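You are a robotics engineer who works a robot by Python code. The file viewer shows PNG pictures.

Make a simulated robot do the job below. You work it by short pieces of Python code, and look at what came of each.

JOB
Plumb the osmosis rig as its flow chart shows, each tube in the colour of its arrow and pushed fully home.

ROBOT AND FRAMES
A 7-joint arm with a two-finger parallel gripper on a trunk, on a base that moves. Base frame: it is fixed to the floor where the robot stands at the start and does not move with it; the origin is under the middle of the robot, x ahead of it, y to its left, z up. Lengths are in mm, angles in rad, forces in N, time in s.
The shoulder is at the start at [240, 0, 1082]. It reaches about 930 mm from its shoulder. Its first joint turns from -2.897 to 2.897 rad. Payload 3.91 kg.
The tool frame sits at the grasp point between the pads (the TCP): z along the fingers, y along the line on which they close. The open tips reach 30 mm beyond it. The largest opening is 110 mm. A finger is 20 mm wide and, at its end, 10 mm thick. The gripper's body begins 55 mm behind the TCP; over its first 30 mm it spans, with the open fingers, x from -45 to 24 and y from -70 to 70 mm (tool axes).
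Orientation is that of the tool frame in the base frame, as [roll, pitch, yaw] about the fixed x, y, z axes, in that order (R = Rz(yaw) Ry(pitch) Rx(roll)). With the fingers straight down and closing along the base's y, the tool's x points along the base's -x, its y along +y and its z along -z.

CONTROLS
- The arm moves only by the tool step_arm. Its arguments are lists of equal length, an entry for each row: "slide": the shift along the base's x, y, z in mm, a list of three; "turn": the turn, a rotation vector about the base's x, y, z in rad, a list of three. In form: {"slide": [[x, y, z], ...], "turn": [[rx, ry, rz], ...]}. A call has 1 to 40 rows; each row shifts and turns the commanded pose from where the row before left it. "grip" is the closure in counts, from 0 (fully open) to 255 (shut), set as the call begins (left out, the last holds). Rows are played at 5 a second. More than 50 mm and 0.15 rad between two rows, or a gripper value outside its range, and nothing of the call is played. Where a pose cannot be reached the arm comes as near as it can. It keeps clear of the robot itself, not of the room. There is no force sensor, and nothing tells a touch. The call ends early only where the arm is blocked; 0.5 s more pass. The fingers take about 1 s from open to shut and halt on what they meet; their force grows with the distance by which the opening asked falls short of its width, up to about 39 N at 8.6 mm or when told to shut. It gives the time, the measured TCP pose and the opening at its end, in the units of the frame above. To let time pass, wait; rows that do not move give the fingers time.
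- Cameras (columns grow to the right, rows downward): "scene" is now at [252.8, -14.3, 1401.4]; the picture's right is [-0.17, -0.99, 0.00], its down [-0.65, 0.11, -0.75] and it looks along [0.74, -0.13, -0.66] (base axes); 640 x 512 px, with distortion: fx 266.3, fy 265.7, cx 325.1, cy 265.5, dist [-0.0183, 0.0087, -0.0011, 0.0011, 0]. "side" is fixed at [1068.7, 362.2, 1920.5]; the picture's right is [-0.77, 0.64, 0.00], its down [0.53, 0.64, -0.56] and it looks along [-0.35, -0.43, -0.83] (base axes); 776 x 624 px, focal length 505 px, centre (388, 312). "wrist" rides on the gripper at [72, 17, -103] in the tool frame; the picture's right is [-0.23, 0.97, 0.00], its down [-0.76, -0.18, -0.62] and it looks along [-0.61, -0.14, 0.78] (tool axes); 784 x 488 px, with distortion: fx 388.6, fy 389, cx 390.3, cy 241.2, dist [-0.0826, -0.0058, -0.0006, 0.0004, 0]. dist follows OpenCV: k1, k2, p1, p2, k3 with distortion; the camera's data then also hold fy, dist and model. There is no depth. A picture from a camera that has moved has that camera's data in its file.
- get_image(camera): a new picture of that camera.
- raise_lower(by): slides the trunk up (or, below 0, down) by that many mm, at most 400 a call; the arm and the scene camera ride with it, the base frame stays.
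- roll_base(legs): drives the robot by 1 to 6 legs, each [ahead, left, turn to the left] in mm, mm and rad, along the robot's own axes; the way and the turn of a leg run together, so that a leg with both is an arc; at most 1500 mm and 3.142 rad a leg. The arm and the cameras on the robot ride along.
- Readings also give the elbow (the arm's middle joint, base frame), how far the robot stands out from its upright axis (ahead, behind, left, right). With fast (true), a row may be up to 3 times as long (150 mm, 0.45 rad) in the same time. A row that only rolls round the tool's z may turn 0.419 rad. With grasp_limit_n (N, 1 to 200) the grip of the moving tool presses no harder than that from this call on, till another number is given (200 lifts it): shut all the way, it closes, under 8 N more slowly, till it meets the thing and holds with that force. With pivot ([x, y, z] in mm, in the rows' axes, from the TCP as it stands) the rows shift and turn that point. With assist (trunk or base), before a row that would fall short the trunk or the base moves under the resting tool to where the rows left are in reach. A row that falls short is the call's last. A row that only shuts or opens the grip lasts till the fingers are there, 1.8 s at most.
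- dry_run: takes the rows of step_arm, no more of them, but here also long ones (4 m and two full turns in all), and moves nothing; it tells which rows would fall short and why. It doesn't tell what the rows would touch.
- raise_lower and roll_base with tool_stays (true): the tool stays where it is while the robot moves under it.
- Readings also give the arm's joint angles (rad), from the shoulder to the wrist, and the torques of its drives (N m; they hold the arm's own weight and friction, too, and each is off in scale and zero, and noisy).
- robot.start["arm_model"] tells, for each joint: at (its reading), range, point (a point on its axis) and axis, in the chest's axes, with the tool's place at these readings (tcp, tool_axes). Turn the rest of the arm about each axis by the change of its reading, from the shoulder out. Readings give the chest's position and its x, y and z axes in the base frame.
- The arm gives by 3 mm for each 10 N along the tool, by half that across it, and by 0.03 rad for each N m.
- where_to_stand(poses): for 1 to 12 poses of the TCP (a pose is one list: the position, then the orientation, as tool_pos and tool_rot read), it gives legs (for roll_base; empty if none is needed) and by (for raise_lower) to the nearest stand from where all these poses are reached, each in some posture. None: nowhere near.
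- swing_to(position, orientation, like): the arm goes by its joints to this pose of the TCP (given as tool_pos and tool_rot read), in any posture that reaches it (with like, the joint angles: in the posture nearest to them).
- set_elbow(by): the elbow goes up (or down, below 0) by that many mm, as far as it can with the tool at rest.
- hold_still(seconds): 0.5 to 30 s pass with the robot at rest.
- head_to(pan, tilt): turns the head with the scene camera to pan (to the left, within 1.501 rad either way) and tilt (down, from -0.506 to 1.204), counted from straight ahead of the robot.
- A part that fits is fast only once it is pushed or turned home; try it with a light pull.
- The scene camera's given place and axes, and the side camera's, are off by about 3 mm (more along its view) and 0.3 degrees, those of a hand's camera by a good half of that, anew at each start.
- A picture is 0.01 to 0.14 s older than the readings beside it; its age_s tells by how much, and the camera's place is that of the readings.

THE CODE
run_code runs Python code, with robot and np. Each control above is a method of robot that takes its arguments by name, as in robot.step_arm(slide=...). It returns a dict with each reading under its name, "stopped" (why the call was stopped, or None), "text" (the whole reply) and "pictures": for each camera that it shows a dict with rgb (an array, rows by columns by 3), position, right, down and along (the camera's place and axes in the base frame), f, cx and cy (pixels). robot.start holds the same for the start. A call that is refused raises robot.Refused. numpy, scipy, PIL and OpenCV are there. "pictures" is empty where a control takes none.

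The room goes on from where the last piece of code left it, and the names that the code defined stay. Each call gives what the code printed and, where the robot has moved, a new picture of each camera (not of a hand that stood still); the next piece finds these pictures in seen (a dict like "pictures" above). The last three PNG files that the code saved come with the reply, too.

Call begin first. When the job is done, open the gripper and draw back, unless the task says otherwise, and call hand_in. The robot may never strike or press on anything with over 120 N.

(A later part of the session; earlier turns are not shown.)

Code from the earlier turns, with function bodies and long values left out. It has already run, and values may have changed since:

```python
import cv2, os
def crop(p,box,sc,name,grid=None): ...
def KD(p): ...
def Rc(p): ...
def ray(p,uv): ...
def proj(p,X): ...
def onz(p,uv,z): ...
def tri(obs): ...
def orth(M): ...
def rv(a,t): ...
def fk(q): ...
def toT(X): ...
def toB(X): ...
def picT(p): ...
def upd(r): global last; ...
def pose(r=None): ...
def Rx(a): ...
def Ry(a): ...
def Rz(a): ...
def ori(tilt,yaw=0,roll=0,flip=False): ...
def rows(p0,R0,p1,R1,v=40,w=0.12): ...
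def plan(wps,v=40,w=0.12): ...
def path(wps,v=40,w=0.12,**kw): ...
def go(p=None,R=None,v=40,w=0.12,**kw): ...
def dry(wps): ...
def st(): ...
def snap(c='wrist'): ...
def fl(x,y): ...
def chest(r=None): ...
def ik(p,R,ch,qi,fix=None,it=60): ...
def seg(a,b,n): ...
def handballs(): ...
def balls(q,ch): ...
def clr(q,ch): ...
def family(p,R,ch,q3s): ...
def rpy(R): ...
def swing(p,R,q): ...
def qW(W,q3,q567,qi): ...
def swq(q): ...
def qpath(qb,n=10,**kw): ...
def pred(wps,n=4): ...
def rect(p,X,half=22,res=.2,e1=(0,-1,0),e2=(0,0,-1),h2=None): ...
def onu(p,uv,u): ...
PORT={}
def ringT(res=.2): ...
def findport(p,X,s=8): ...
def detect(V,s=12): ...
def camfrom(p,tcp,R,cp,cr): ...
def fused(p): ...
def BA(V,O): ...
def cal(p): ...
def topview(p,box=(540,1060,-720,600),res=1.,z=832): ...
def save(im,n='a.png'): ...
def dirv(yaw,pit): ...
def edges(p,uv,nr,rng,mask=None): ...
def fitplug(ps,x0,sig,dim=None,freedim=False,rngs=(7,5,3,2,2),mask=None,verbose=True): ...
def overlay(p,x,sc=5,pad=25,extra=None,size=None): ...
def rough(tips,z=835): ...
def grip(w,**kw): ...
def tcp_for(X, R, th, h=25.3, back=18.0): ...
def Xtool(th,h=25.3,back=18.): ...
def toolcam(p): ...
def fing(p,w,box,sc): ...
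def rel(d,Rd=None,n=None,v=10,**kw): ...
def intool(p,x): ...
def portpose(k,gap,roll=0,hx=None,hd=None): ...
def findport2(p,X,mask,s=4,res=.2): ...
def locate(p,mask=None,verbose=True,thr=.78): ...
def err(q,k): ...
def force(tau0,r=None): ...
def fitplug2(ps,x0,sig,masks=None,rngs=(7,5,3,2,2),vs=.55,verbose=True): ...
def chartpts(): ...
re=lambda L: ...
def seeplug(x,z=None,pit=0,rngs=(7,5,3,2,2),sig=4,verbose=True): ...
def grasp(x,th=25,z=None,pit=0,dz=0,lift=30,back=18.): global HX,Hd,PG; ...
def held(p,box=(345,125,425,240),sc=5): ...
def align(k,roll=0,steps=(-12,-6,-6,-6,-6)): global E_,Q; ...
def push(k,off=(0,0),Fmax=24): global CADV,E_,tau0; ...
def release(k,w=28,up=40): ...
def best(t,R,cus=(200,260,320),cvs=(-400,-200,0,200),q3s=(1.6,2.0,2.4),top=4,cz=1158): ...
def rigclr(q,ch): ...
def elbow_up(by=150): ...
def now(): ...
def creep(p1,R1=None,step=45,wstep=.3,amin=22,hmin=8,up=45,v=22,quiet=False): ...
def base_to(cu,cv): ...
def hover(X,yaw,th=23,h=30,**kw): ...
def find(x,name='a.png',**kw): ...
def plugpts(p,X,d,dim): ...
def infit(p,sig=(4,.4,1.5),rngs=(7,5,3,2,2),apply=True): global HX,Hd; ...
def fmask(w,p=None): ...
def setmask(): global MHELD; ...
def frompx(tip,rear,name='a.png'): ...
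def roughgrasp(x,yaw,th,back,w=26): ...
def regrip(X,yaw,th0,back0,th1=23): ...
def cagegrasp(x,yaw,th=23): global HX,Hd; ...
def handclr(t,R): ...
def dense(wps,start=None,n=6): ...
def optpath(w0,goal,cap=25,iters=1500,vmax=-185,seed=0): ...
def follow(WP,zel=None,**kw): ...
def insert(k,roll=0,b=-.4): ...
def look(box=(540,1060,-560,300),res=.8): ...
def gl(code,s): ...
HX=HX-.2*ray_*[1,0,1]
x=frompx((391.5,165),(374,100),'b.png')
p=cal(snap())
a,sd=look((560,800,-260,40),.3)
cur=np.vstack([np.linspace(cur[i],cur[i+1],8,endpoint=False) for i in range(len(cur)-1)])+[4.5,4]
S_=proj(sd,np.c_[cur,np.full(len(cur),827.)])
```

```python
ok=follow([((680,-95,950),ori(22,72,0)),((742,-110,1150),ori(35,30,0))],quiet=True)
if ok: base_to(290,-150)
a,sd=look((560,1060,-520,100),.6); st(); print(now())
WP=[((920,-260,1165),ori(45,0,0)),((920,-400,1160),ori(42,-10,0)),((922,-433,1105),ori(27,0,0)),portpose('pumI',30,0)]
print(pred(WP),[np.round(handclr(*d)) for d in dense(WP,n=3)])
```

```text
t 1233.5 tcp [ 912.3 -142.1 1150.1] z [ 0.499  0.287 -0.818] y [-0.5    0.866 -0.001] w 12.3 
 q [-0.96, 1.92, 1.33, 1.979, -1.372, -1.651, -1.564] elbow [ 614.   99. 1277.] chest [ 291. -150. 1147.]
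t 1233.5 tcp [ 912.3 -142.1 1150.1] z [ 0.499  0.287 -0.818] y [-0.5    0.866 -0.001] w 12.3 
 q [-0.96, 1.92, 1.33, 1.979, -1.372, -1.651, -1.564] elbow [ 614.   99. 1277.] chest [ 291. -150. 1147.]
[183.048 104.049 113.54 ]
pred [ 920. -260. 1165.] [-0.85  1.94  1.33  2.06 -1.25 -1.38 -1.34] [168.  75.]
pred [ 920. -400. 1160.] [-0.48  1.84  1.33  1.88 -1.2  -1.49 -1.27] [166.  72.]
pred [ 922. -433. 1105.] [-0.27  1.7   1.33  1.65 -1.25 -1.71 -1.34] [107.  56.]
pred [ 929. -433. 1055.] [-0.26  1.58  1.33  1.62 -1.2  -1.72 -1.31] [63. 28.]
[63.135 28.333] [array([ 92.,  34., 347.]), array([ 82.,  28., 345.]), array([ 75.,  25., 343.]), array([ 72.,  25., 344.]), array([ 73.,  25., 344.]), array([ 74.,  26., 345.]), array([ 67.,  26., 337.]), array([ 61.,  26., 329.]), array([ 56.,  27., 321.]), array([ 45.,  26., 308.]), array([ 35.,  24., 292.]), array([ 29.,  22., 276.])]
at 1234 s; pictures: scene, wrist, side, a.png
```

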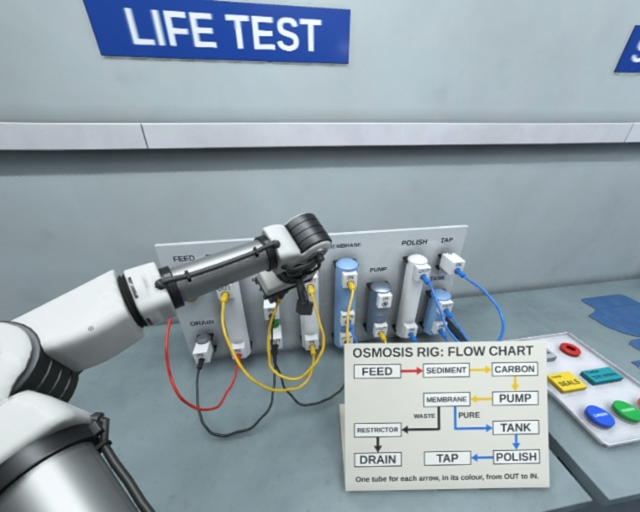

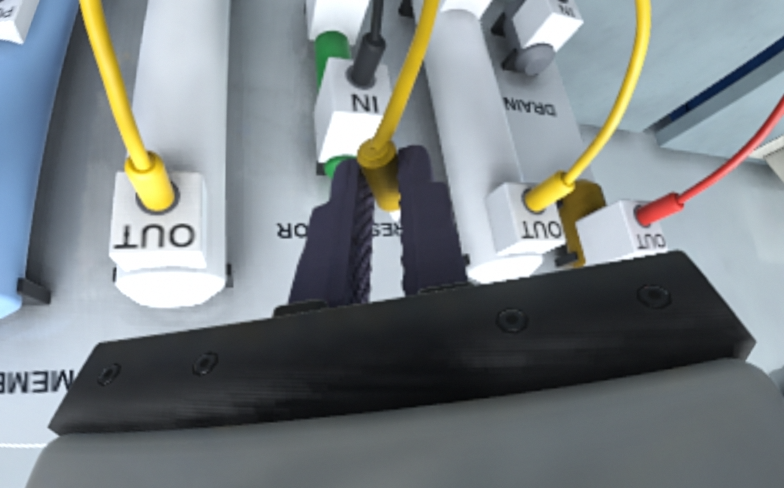

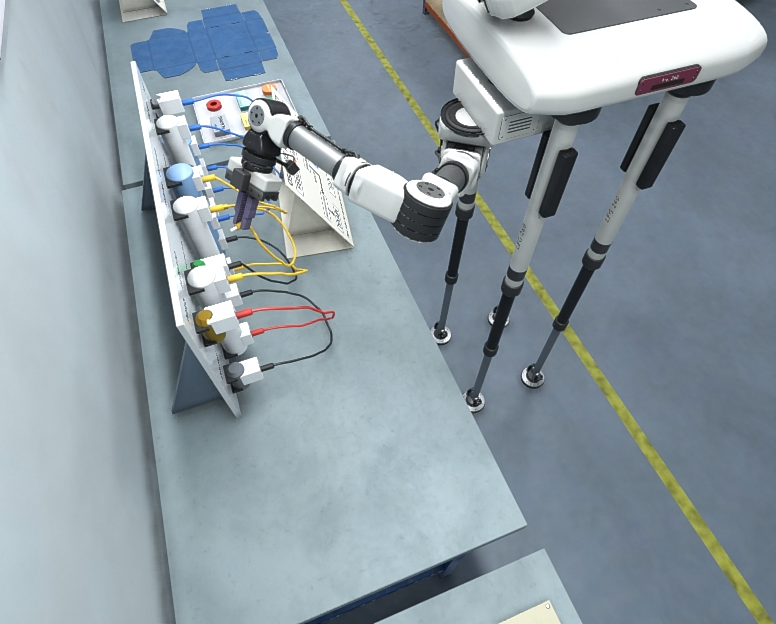

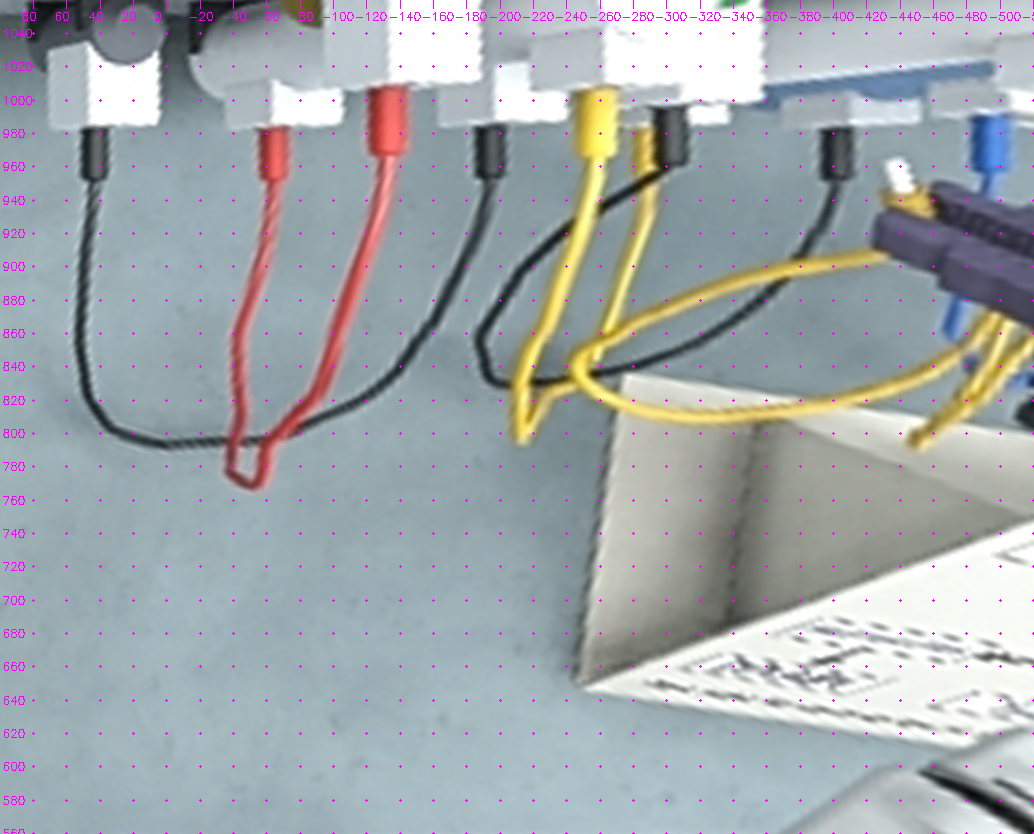

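```python
WP=[((860,-165,1250),ori(38,15,0)),((848,-255,1315),ori(45,0,0)),((862,-390,1290),ori(42,0,0))]
d_=dry(WP); print(pred(WP),d_)
if 'every row' in d_: path(WP,v=12,w=.07)
upd(robot.hold_still(seconds=1)); a,sd=look((700,1060,-750,-150),.6); st(); print(now())
```

```text
pred [ 860. -165. 1250.] [-1.12  2.1   1.09  2.03 -1.61 -1.55 -1.33] [206. 126.]
pred [ 848. -255. 1315.] [-0.99  2.16  0.99  1.98 -1.62 -1.51 -1.22] [292. 205.]
pred [ 862. -390. 1290.] [-0.32  1.85  0.99  1.79 -1.2  -1.99 -1.31] [201. 208.]
[201.244 125.586] every row is in reach
t 1242.3 tcp [ 860.7 -390.3 1290.7] z [ 0.668  0.002 -0.745] y [-0.     1.     0.002] w 12.3 
 q [-0.436, 2.032, 1.117, 1.796, -1.395, -1.782, -1.372] elbow [ 693.  -47. 1326.] chest [ 291. -150. 1147.]
[261.647 207.761 238.309]
at 1242 s; pictures: scene, wrist, side, a.png
```

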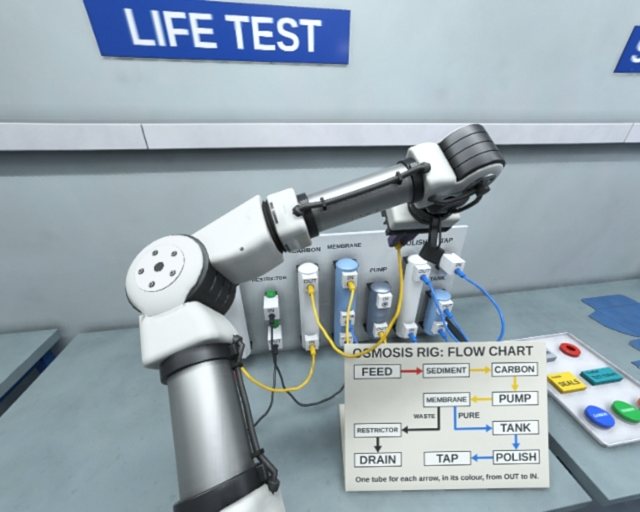

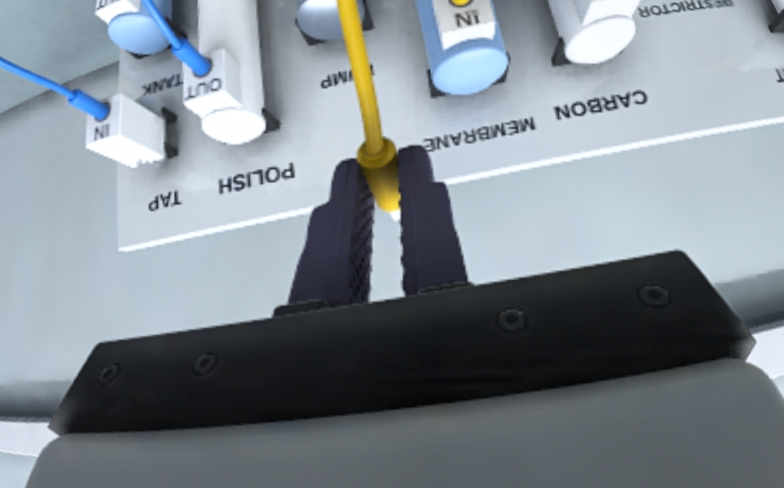

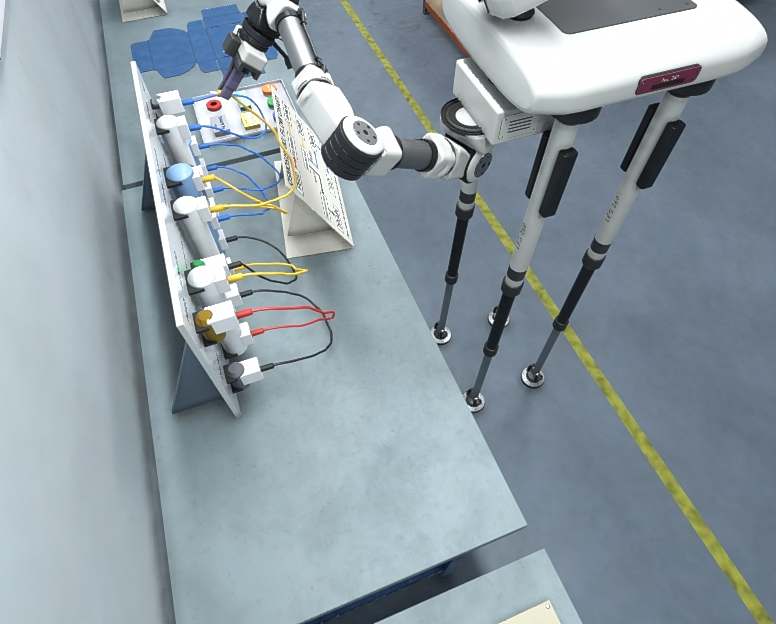

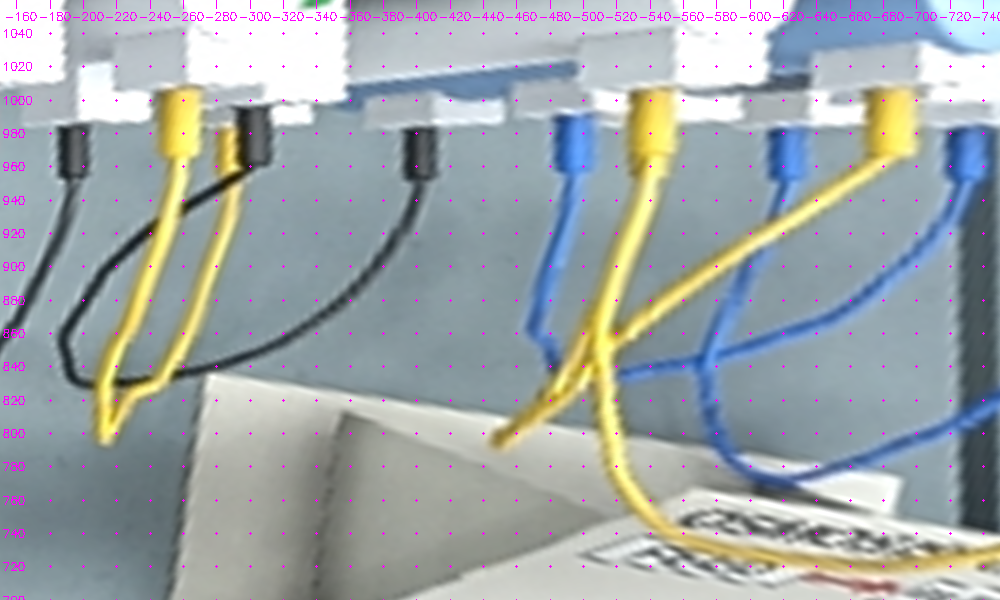

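```python
def curve3(pa,ua,pb,ub):
    ub=np.array(ub,float);S=np.vstack([np.linspace(ub[i],ub[i+1],8,endpoint=False) for i in range(len(ub)-1)])
    for uv in ua:
        L=sorted([(np.abs(np.concatenate(e)).sum(),X) for X,e in (tri([(pa,uv),(pb,s)]) for s in S)],key=lambda l:l[0])
        print(uv,[(round(e,1),X.round().tolist()) for e,X in L[:2]])
curve3(a,[(322,325),(335,350),(350,357),(370,348),(390,325),(400,290)],sd,[(228,207),(260,205),(283,201),(294,188),(296,172),(285,150),(268,125),(245,103)])
WP=[((915,-410,1310),ori(58,0,0)),((955,-430,1280),ori(62,0,0))]
d_=dry(WP); print(pred(WP),d_,[np.round(handclr(*d)) for d in dense(WP,n=2)])
if 'every row' in d_: path(WP,v=10,w=.07)
upd(robot.hold_still(seconds=1)); a,sd=look((700,1060,-750,-150),.6); st(); print(now())
```

```text
(322, 325) [(np.float64(0.0), [775.0, -218.0, 1167.0]), (np.float64(1.5), [877.0, -234.0, 1078.0])]
(335, 350) [(np.float64(0.5), [819.0, -253.0, 1054.0]), (np.float64(0.9), [785.0, -245.0, 1089.0])]
(350, 357) [(np.float64(0.4), [774.0, -274.0, 1077.0]), (np.float64(0.5), [823.0, -289.0, 1022.0])]
(370, 348) [(np.float64(0.9), [895.0, -363.0, 965.0]), (np.float64(2.2), [765.0, -310.0, 1106.0])]
(390, 325) [(np.float64(2.2), [779.0, -350.0, 1143.0]), (np.float64(3.5), [780.0, -352.0, 1146.0])]
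(400, 290) [(np.float64(2.2), [810.0, -376.0, 1203.0]), (np.float64(3.4), [806.0, -373.0, 1202.0])]
pred [ 915. -410. 1310.] [-0.33  1.91  1.12  1.76 -0.96 -1.78 -1.28] [209. 187.]
pred [ 955. -430. 1280.] [-0.23  1.74  1.12  1.71 -0.7  -1.77 -1.2 ] [142. 155.]
[141.871 154.546] every row is in reach [array([197.,  56., 467.]), array([187.,  29., 459.]), array([169.,   9., 439.]), array([155., -11., 420.])]
t 1246.2 tcp [ 955.4 -428.1 1279.4] z [ 0.882  0.    -0.471] y [-0.001  1.    -0.001] w 12.3 
 q [-0.312, 1.908, 1.258, 1.716, -0.88, -1.635, -1.333] elbow [ 724.  -84. 1279.] chest [ 293. -150. 1147.]
[190.428 153.86  161.592]
at 1246 s; pictures: scene, wrist, side, a.png
```

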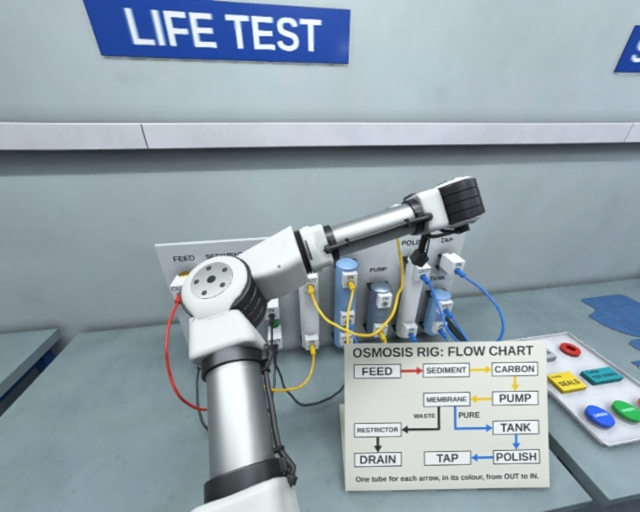

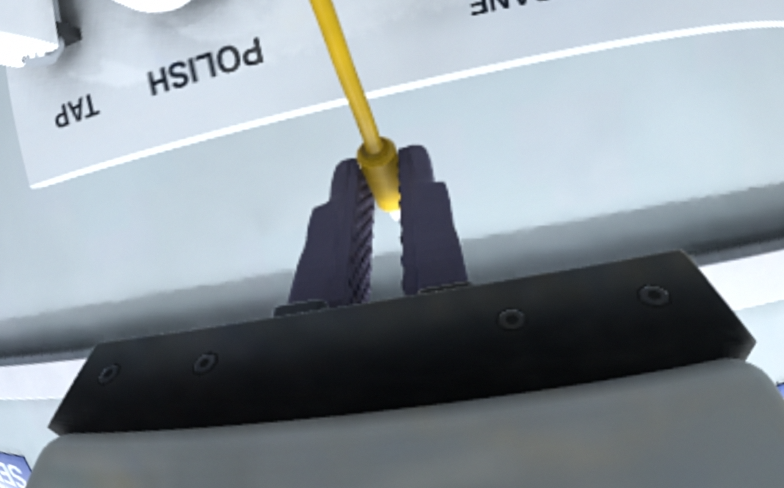

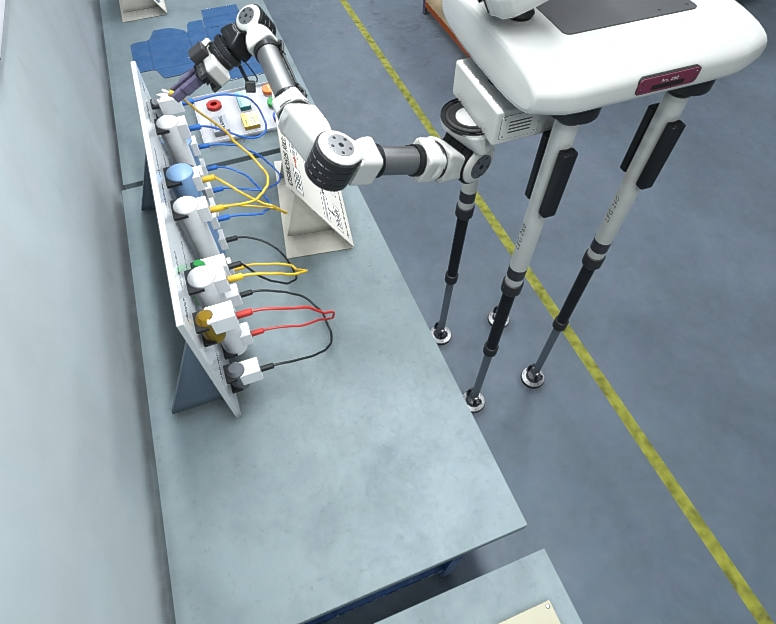

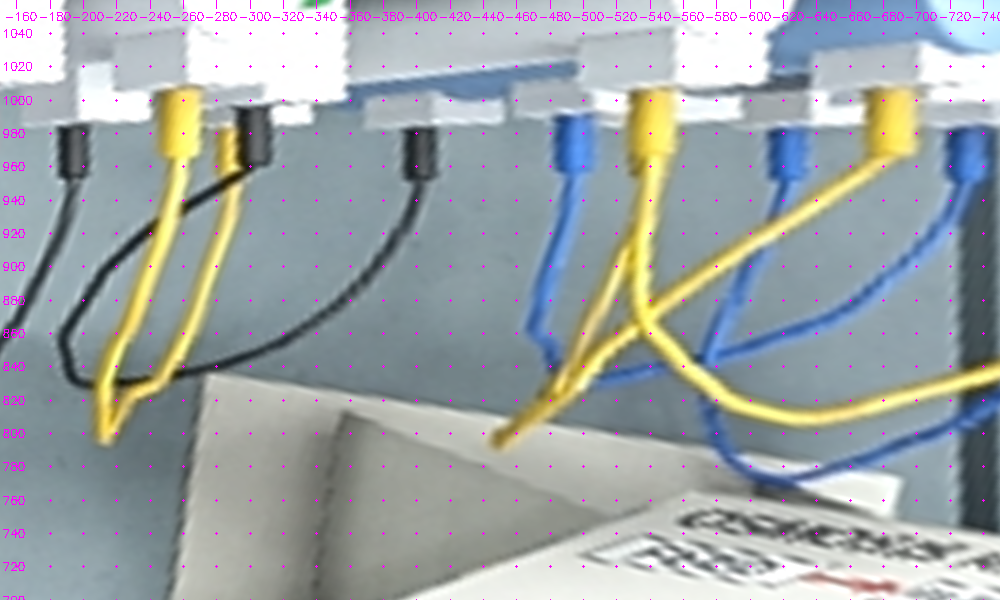

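```python
WP=[((950,-433,1200),ori(56,0,0)),((935,-433,1150),ori(42,0,0))]
print(pred(WP),[np.round(handclr(*d)) for d in dense(WP,n=2)])
path(WP,v=10,w=.06)
a,sd=look((700,1060,-750,-150),.6); st(); print(now())
WP=[((927,-433,1100),ori(27,0,0)),portpose('pumI',30,0)]
print(pred(WP),[np.round(handclr(*d)) for d in dense(WP,n=3)])
```

```text
pred [ 950. -433. 1200.] [-0.28  1.72  1.26  1.78 -0.8  -1.71 -1.34] [123.  90.]
pred [ 935. -433. 1150.] [-0.27  1.67  1.26  1.74 -0.98 -1.75 -1.34] [107.  68.]
[106.775  68.292] [array([122.,  -9., 386.]), array([ 90.,  -6., 353.]), array([ 79.,   2., 344.]), array([ 68.,  10., 335.])]
t 1249.4 tcp [ 936.6 -433.6 1150.4] z [ 0.673 -0.    -0.74 ] y [0.002 1.    0.001] w 12.3 
 q [-0.29, 1.742, 1.316, 1.738, -1.045, -1.689, -1.374] elbow [ 742.  -85. 1217.] chest [ 292. -150. 1146.]
[123.202  68.195 126.093]
pred [ 927. -433. 1100.] [-0.27  1.67  1.32  1.64 -1.22 -1.72 -1.32] [98. 53.]
pred [ 929. -433. 1055.] [-0.25  1.56  1.32  1.62 -1.18 -1.73 -1.3 ] [60. 28.]
[60.324 28.397] [array([ 63.,  13., 329.]), array([ 58.,  17., 323.]), array([ 53.,  22., 316.]), array([ 44.,  22., 304.]), array([ 35.,  22., 290.]), array([ 29.,  22., 276.])]
at 1249 s; pictures: scene, wrist, side, a.png
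```

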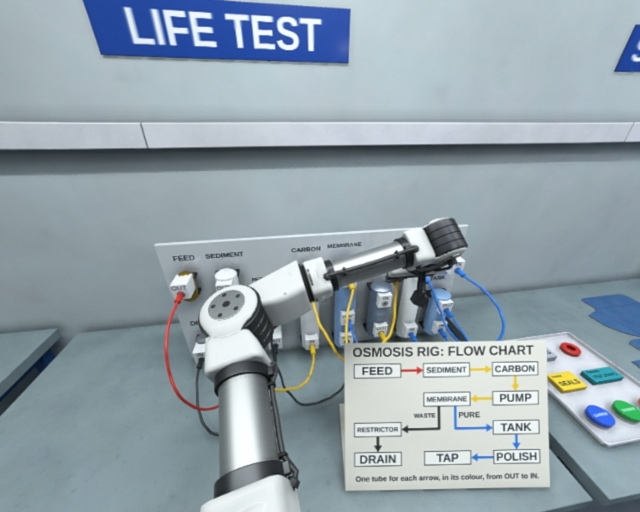

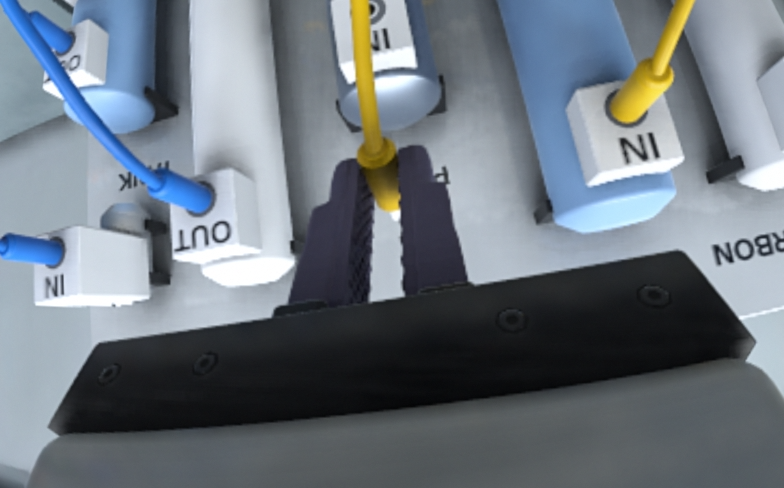

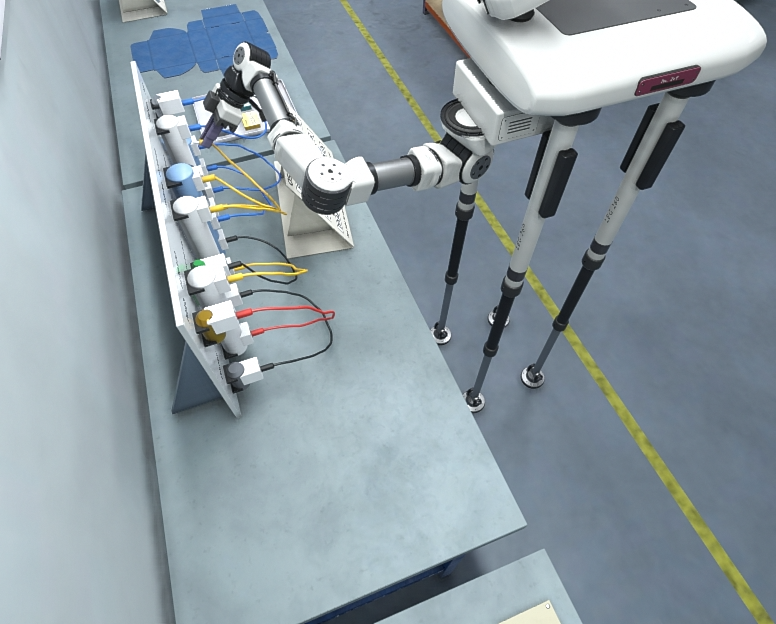

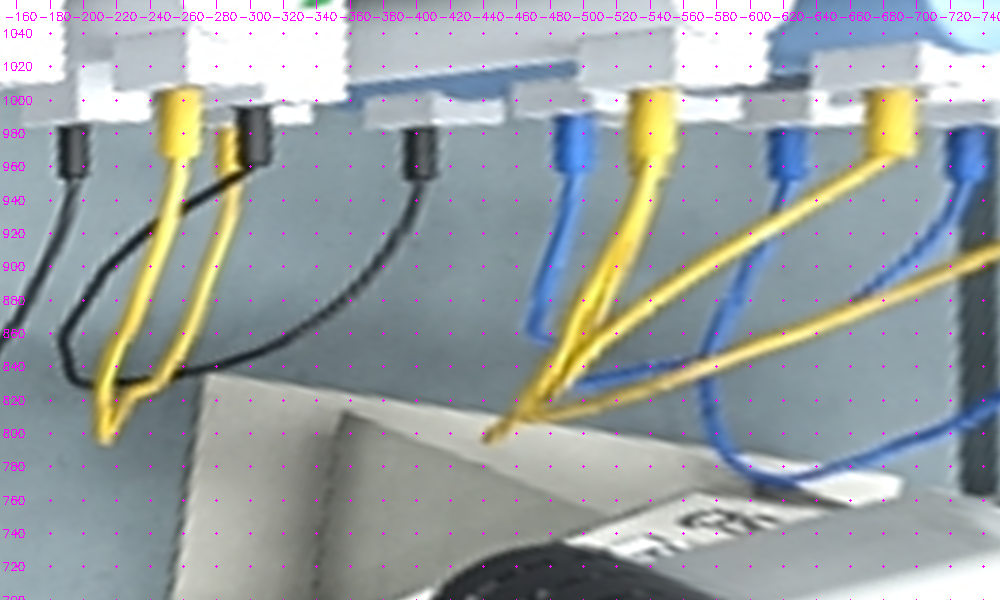

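```python
elbow_up(50)
ok=creep(*WP[0],v=10,step=30) and creep(*WP[1],v=10,step=30)
st(); print(now()); q=locate(cal(snap()),verbose=True); print(err(q,'pumI')); infit(q,apply=False); save(held(q),'h.png')
```

```text
[ 932. -433. 1125.] [140.  61.  71.] [-0.307, 1.831, 1.428, 1.698, -1.255, -1.58, -1.4]
   [ 926. -435. 1100.] [125.  52.  42.] [-0.29, 1.801, 1.436, 1.649, -1.342, -1.592, -1.368]
   [ 928. -432. 1078.] [109.  40.  37.] [-0.29, 1.761, 1.449, 1.637, -1.344, -1.585, -1.356]
   [ 929. -434. 1054.] [94. 28. 34.] [-0.281, 1.738, 1.482, 1.625, -1.349, -1.567, -1.354]
t 1254.6 tcp [ 929.4 -434.1 1054.2] z [ 0.39   0.004 -0.921] y [-0.002  1.     0.003] w 12.3 
 q [-0.281, 1.738, 1.482, 1.625, -1.349, -1.567, -1.354] elbow [ 744.  -90. 1207.] chest [ 292. -149. 1146.]
[94.452 27.919 34.   ]
 loc [('pumI', np.float64(0.99), np.float64(0.2), [-0.1, 0.1])] corr [-0.   0.1 -0.1  0.   0.   0. ] res 0.0
(array([-14.88 ,  -1.701,  -0.963]), array([0.023, 0.118]))
infit slide,lift,pitch,y [-0.59 -0.11 -1.04  0.06] n [11, 6, 5, 2, 4] med 0.36
at 1255 s; pictures: scene, wrist, side, h.png
```

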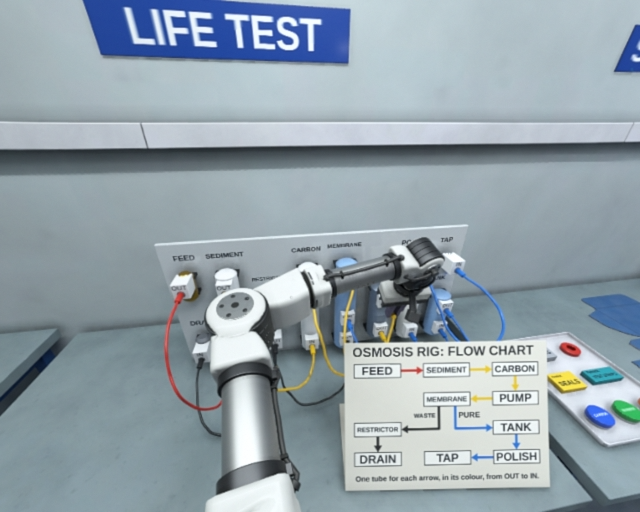

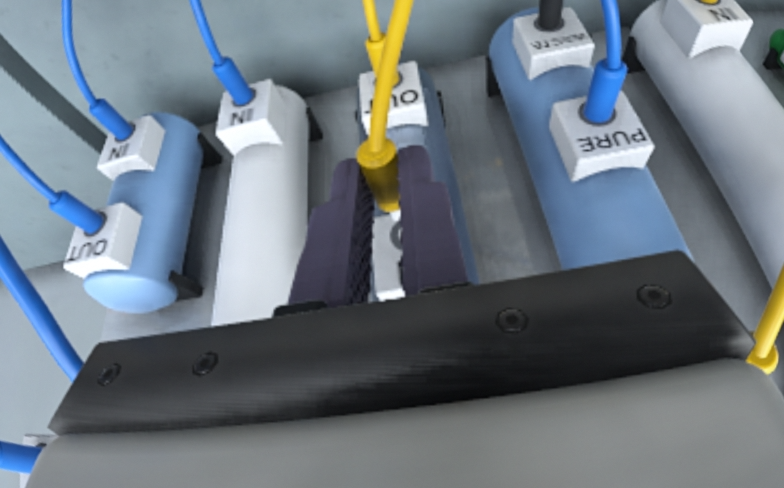

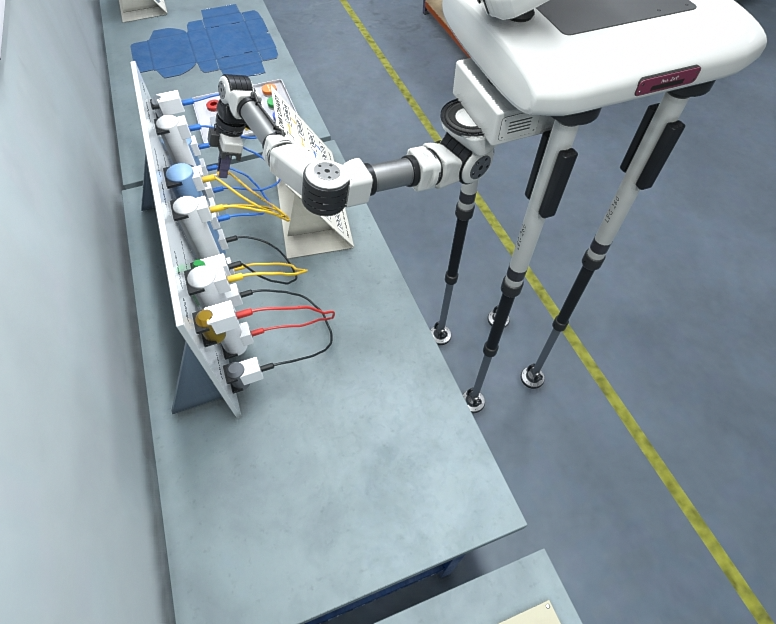

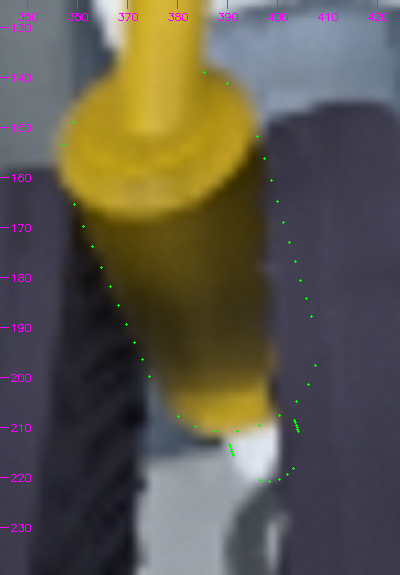

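```python
print(insert('pumI',0)); st()
```

```text
e [-11.83  -0.64   0.05] [0.03 0.07]
 loc [('pumI', np.float64(0.98), np.float64(0.3), [-0.0, 0.5])] corr [-0.2  0.1 -0.4  0.   0.1  0. ] res 0.2
  e [-6.78 -0.78 -0.62] [ 0.41 -0.29]
  e [-6.49  0.86  0.08] [ 0.38 -0.2 ]
  e [-5.38  0.39  0.35] [-0.17  0.37]
[94.076 35.31  24.876]
  cmd 5.0 e [ 5.3  0.2 -0.6] [-0.1  0.3] F [ 2.  -1.2  0.4] w 12.3
  cmd 14.0 e [10.4  0.4 -0.3] [-0.3 -0.1] F [ 6.8 -0.6  0.5] w 12.3
  cmd 21.0 e [16.1 -0.4 -0.2] [-0.3 -0.3] F [11.1 -1.6  0.1] w 12.3
  cmd 24.0 e [15.9 -0.8 -0.2] [-0.3 -0.6] F [17.4 -3.6  0.1] w 12.3
  cmd 27.0 e [16.1  0.  -0.7] [-0.2 -1. ] F [25.4 -7.1  0.8] w 12.3
depth 16.09446808893008
  cmd 13.6 e [16.2 -0.2 -0.5] [-0.2  0.6] F [-6.6  3.6  0.4] w 12.3
  cmd 16.1 e [16.1 -0.2 -0.6] [-0.3  0.6] F [-2.1  3.5  0.1] w 12.3
OK
[120.264  62.683  21.655]
True
t 1266.5 tcp [ 939.8 -430.5 1092.2] z [ 0.391 -0.002 -0.92 ] y [-0.001  1.    -0.002] w 28.2 
 q [-0.274, 1.766, 1.438, 1.564, -1.377, -1.595, -1.299] elbow [ 740.  -94. 1228.] chest [ 293. -151. 1152.]
at 1267 s; pictures: scene, wrist, side, al.png, p.png, r.png
```

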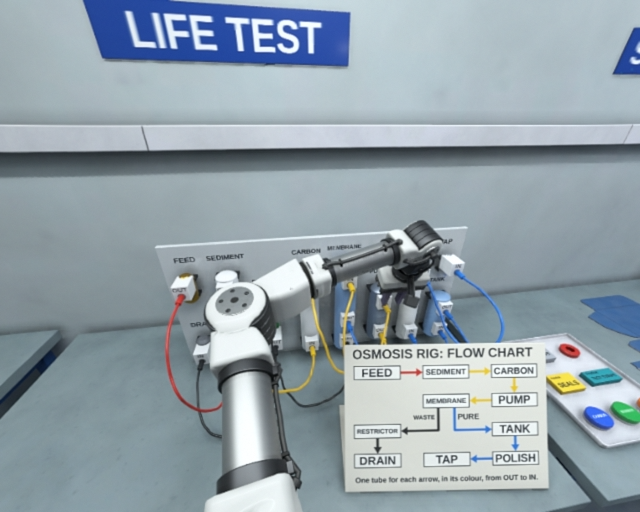

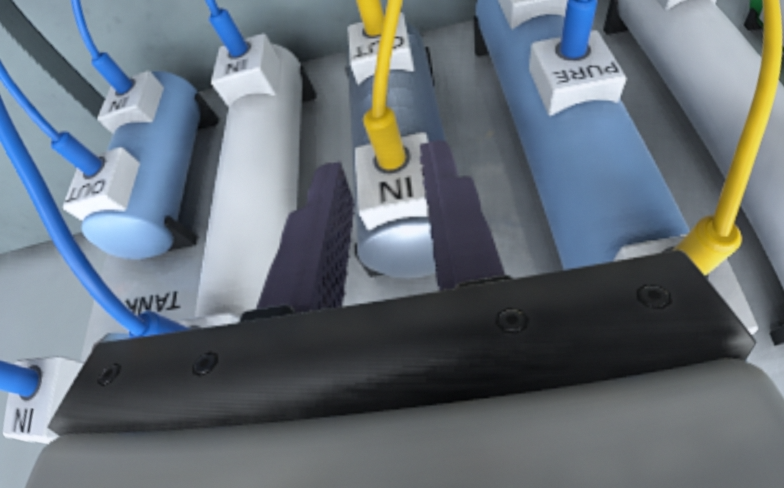

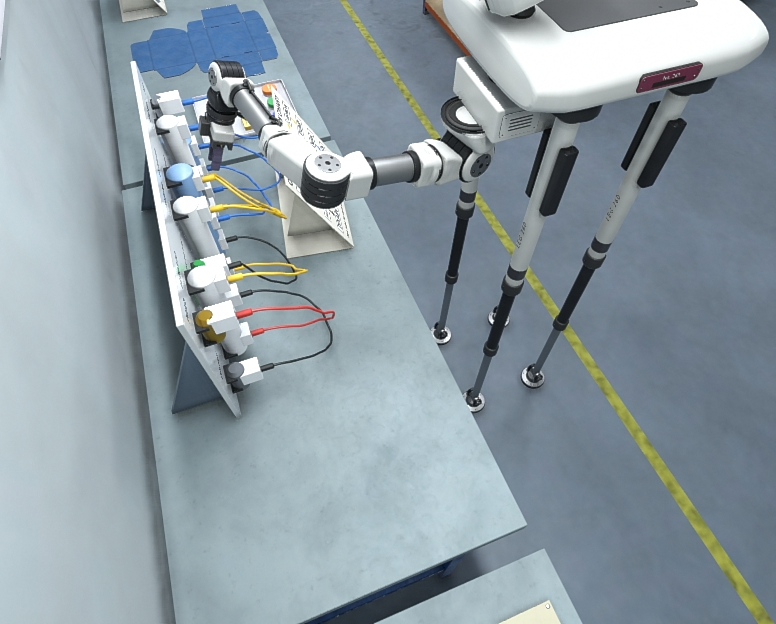

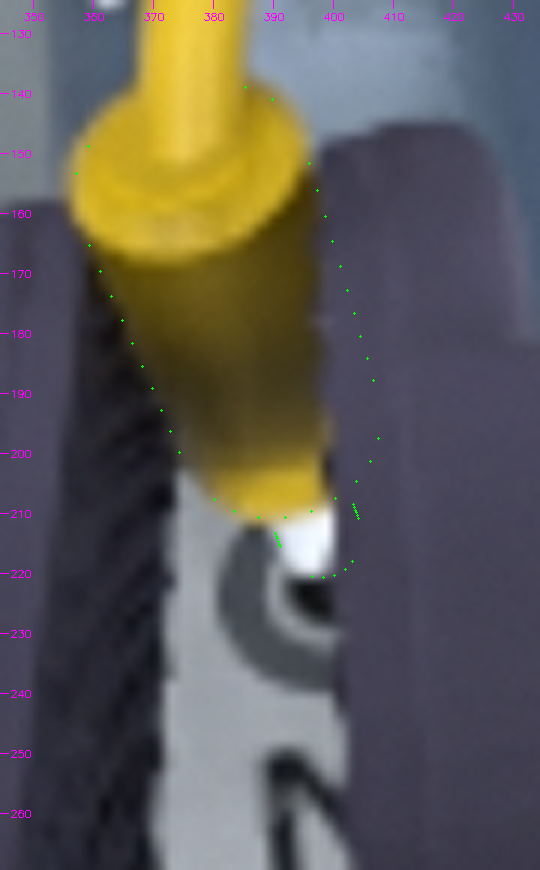

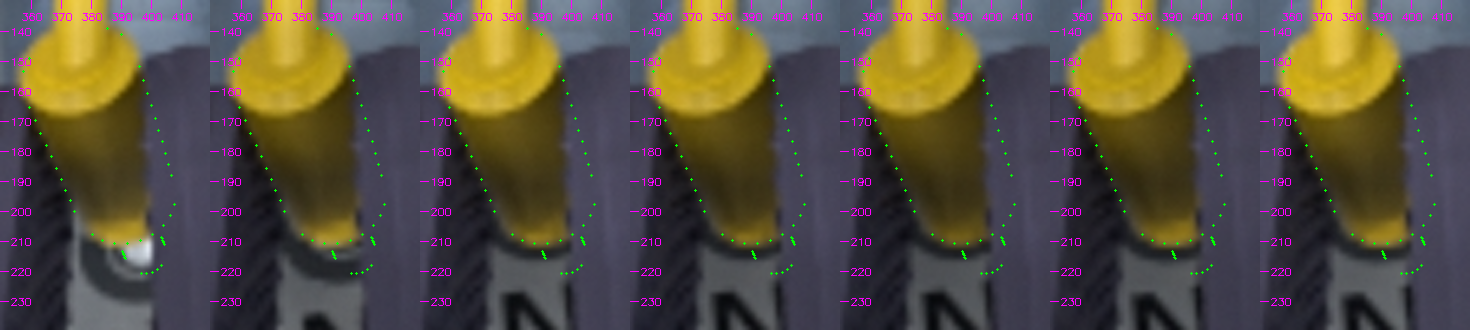

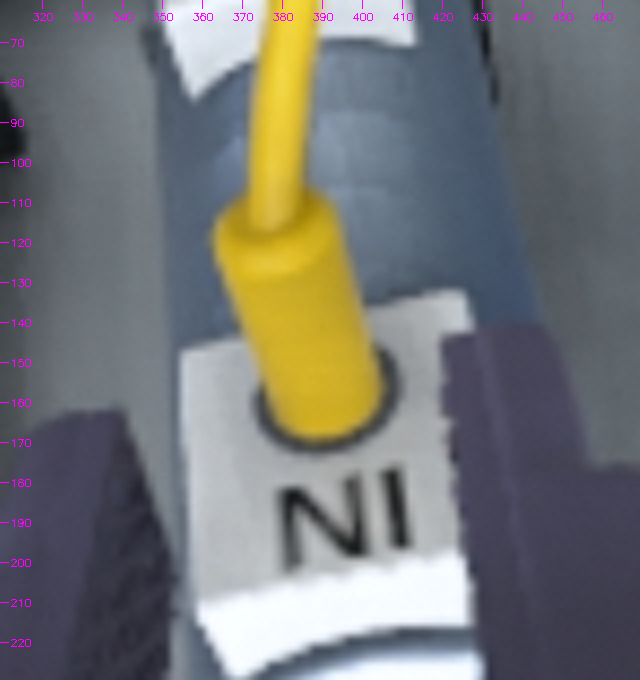

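```python
creep((925,-430,1160),ori(20,0,0),v=16,quiet=True); creep((915,-420,1235),ori(10,-20,0),v=20,quiet=True)
WP=[((945,-440,1225),ori(8,-88,8))]
d_=dry(WP); print(pred(WP),d_)
VW=[]
def sheet(p,keys,name,sc=6,s=22):
    T=[]
    for k in keys:
        c=proj(p,PORT[k]-[10,0,0]); x0,y0=int(c[0])-s,int(c[1])-s
        if x0<0 or y0<0 or x0+2*s>784 or y0+2*s>488: im=np.zeros((2*s*sc,2*s*sc,3),np.uint8)
        else: im=crop(p,(x0,y0,x0+2*s,y0+2*s),sc,None)
        cv2.putText(im,k,(5,18),0,.6,(255,0,255),2);T.append(im)
    while len(T)%4: T.append(np.zeros_like(T[0]))
    save(np.vstack([np.hstack(T[i:i+4]) for i in range(0,len(T),4)]),name)
if 'every row' in d_:
    path(WP,v=20,w=.1); upd(robot.hold_still(seconds=.5)); p=cal(snap()); VW.append(p); print(p['position']); st(); print(now())
    sheet(p,['pumI','pumO','polO','polI','tapI','tanO','tanI','memW'],'a.png')
```

```text
pred [ 945. -440. 1225.] [-0.14  1.88  1.24  1.12 -1.66 -1.81  0.48] [170. 201.]
[170.46  200.636] every row is in reach
[ 945.594 -354.789 1319.93 ]
t 1273.7 tcp [ 944.1 -438.7 1226.3] z [ 0.146 -0.131 -0.981] y [0.989 0.039 0.142] w 28.2 
 q [-0.136, 1.864, 1.208, 1.131, -1.63, -1.827, 0.476] elbow [ 734. -142. 1267.] chest [ 291. -149. 1153.]
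[166.252 201.518  83.547]
at 1274 s; pictures: scene, wrist, side, a.png
```

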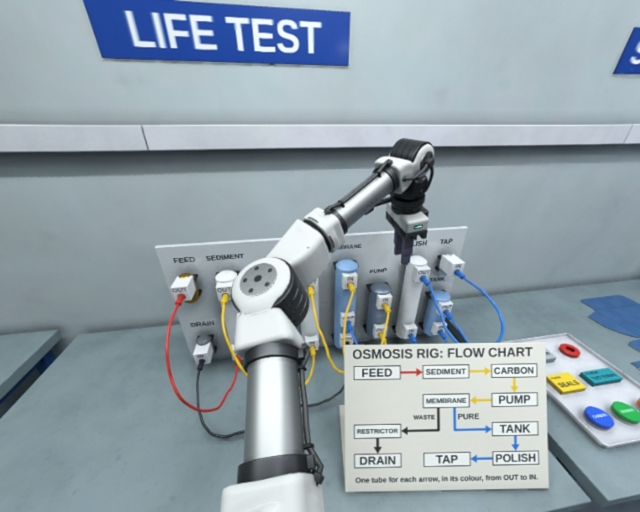

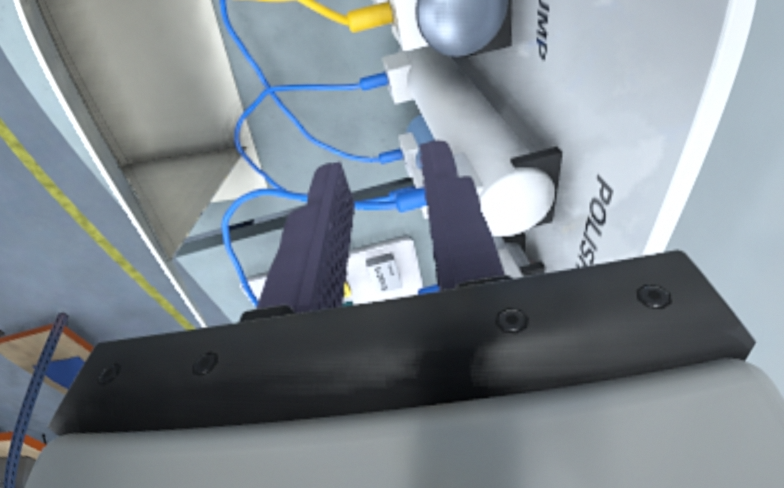

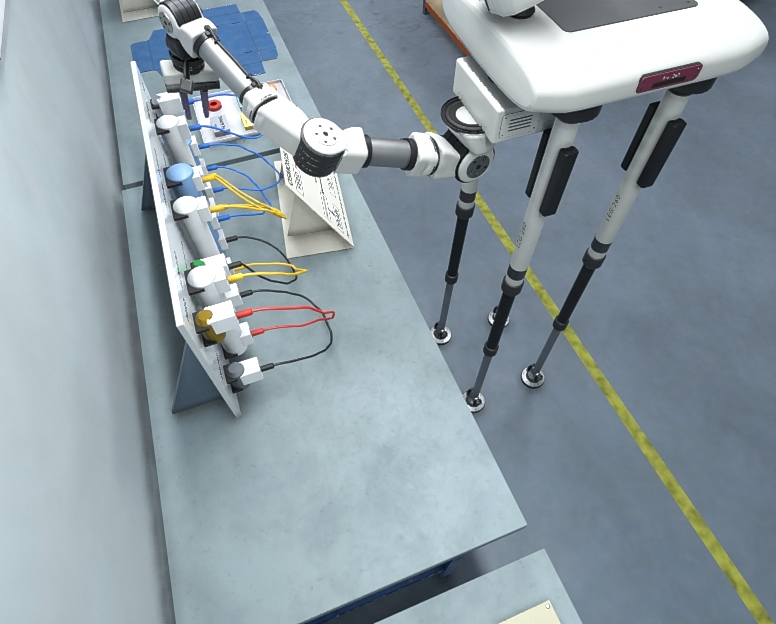

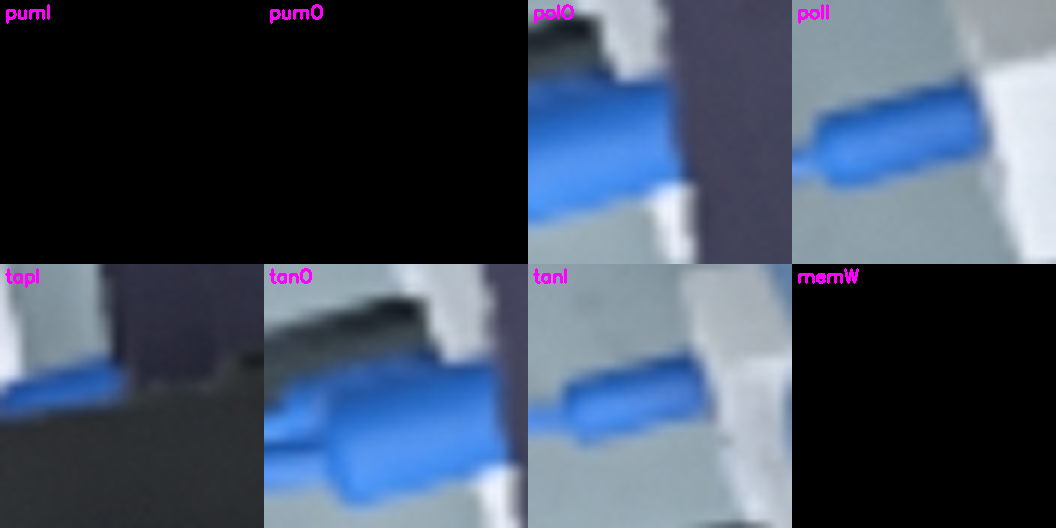

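```python
Rv=ori(5,-88,10)
go((940,-440,1245),Rv,v=12); grip(108); VW=[]
for v_ in (-500,-420,-340,-260,-180,-100,-20,60,140):
    d_=dry([((942,v_,1245),Rv)])
    if 'every row' not in d_: print(v_,d_[:80]); continue
    go((942,v_,1245),Rv,v=22); upd(robot.hold_still(seconds=.5)); VW.append(cal(snap())); print(v_,now().round())
def bestview(k):
    L=[]
    for p in VW:
        c=proj(p,PORT[k]-[10,0,0])
        if not(30<c[1]<235 and 280<c[0]<480): continue
        d=1e9
        for k2 in PORT:
            if k2!=k and np.linalg.norm(PORT[k2]-p['position'])<np.linalg.norm(PORT[k]-p['position']): d=min(d,np.linalg.norm(proj(p,PORT[k2]-[10,0,0])-c))
        L.append((np.linalg.norm(PORT[k]-p['position'])+(1000 if d<26 else 0),id(p),p))
    return min(L)[2] if L else None
T_=[]
for k in ['feeO','sedI','sedO','carI','carO','pumI','pumO','memI','memW','resI','resO','draI','memP','tanI','tanO','polI','polO','tapI']:
    p=bestview(k)
    if p is None: im=np.zeros((240,240,3),np.uint8)
    else:
        c=proj(p,PORT[k]-[8,0,0]); x0,y0=int(c[0])-30,int(c[1])-30; im=crop(p,(x0,y0,x0+60,y0+60),4,None)
    cv2.putText(im,k,(5,18),0,.6,(255,0,255),2);T_.append(im)
save(np.vstack([np.hstack(T_[i:i+6]) for i in range(0,18,6)]),'a.png')
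```

```text
-500 [154. 216.  98.]
-420 [180. 214. 101.]
-340 [221. 209. 104.]
-260 [269. 209. 102.]
-180 [305. 215. 101.]
-100 [335. 249. 101.]
-20 [338. 300. 101.]
60 [341. 359. 102.]
140 [340. 423. 100.]
at 1292 s; pictures: scene, wrist, side, a.png
```

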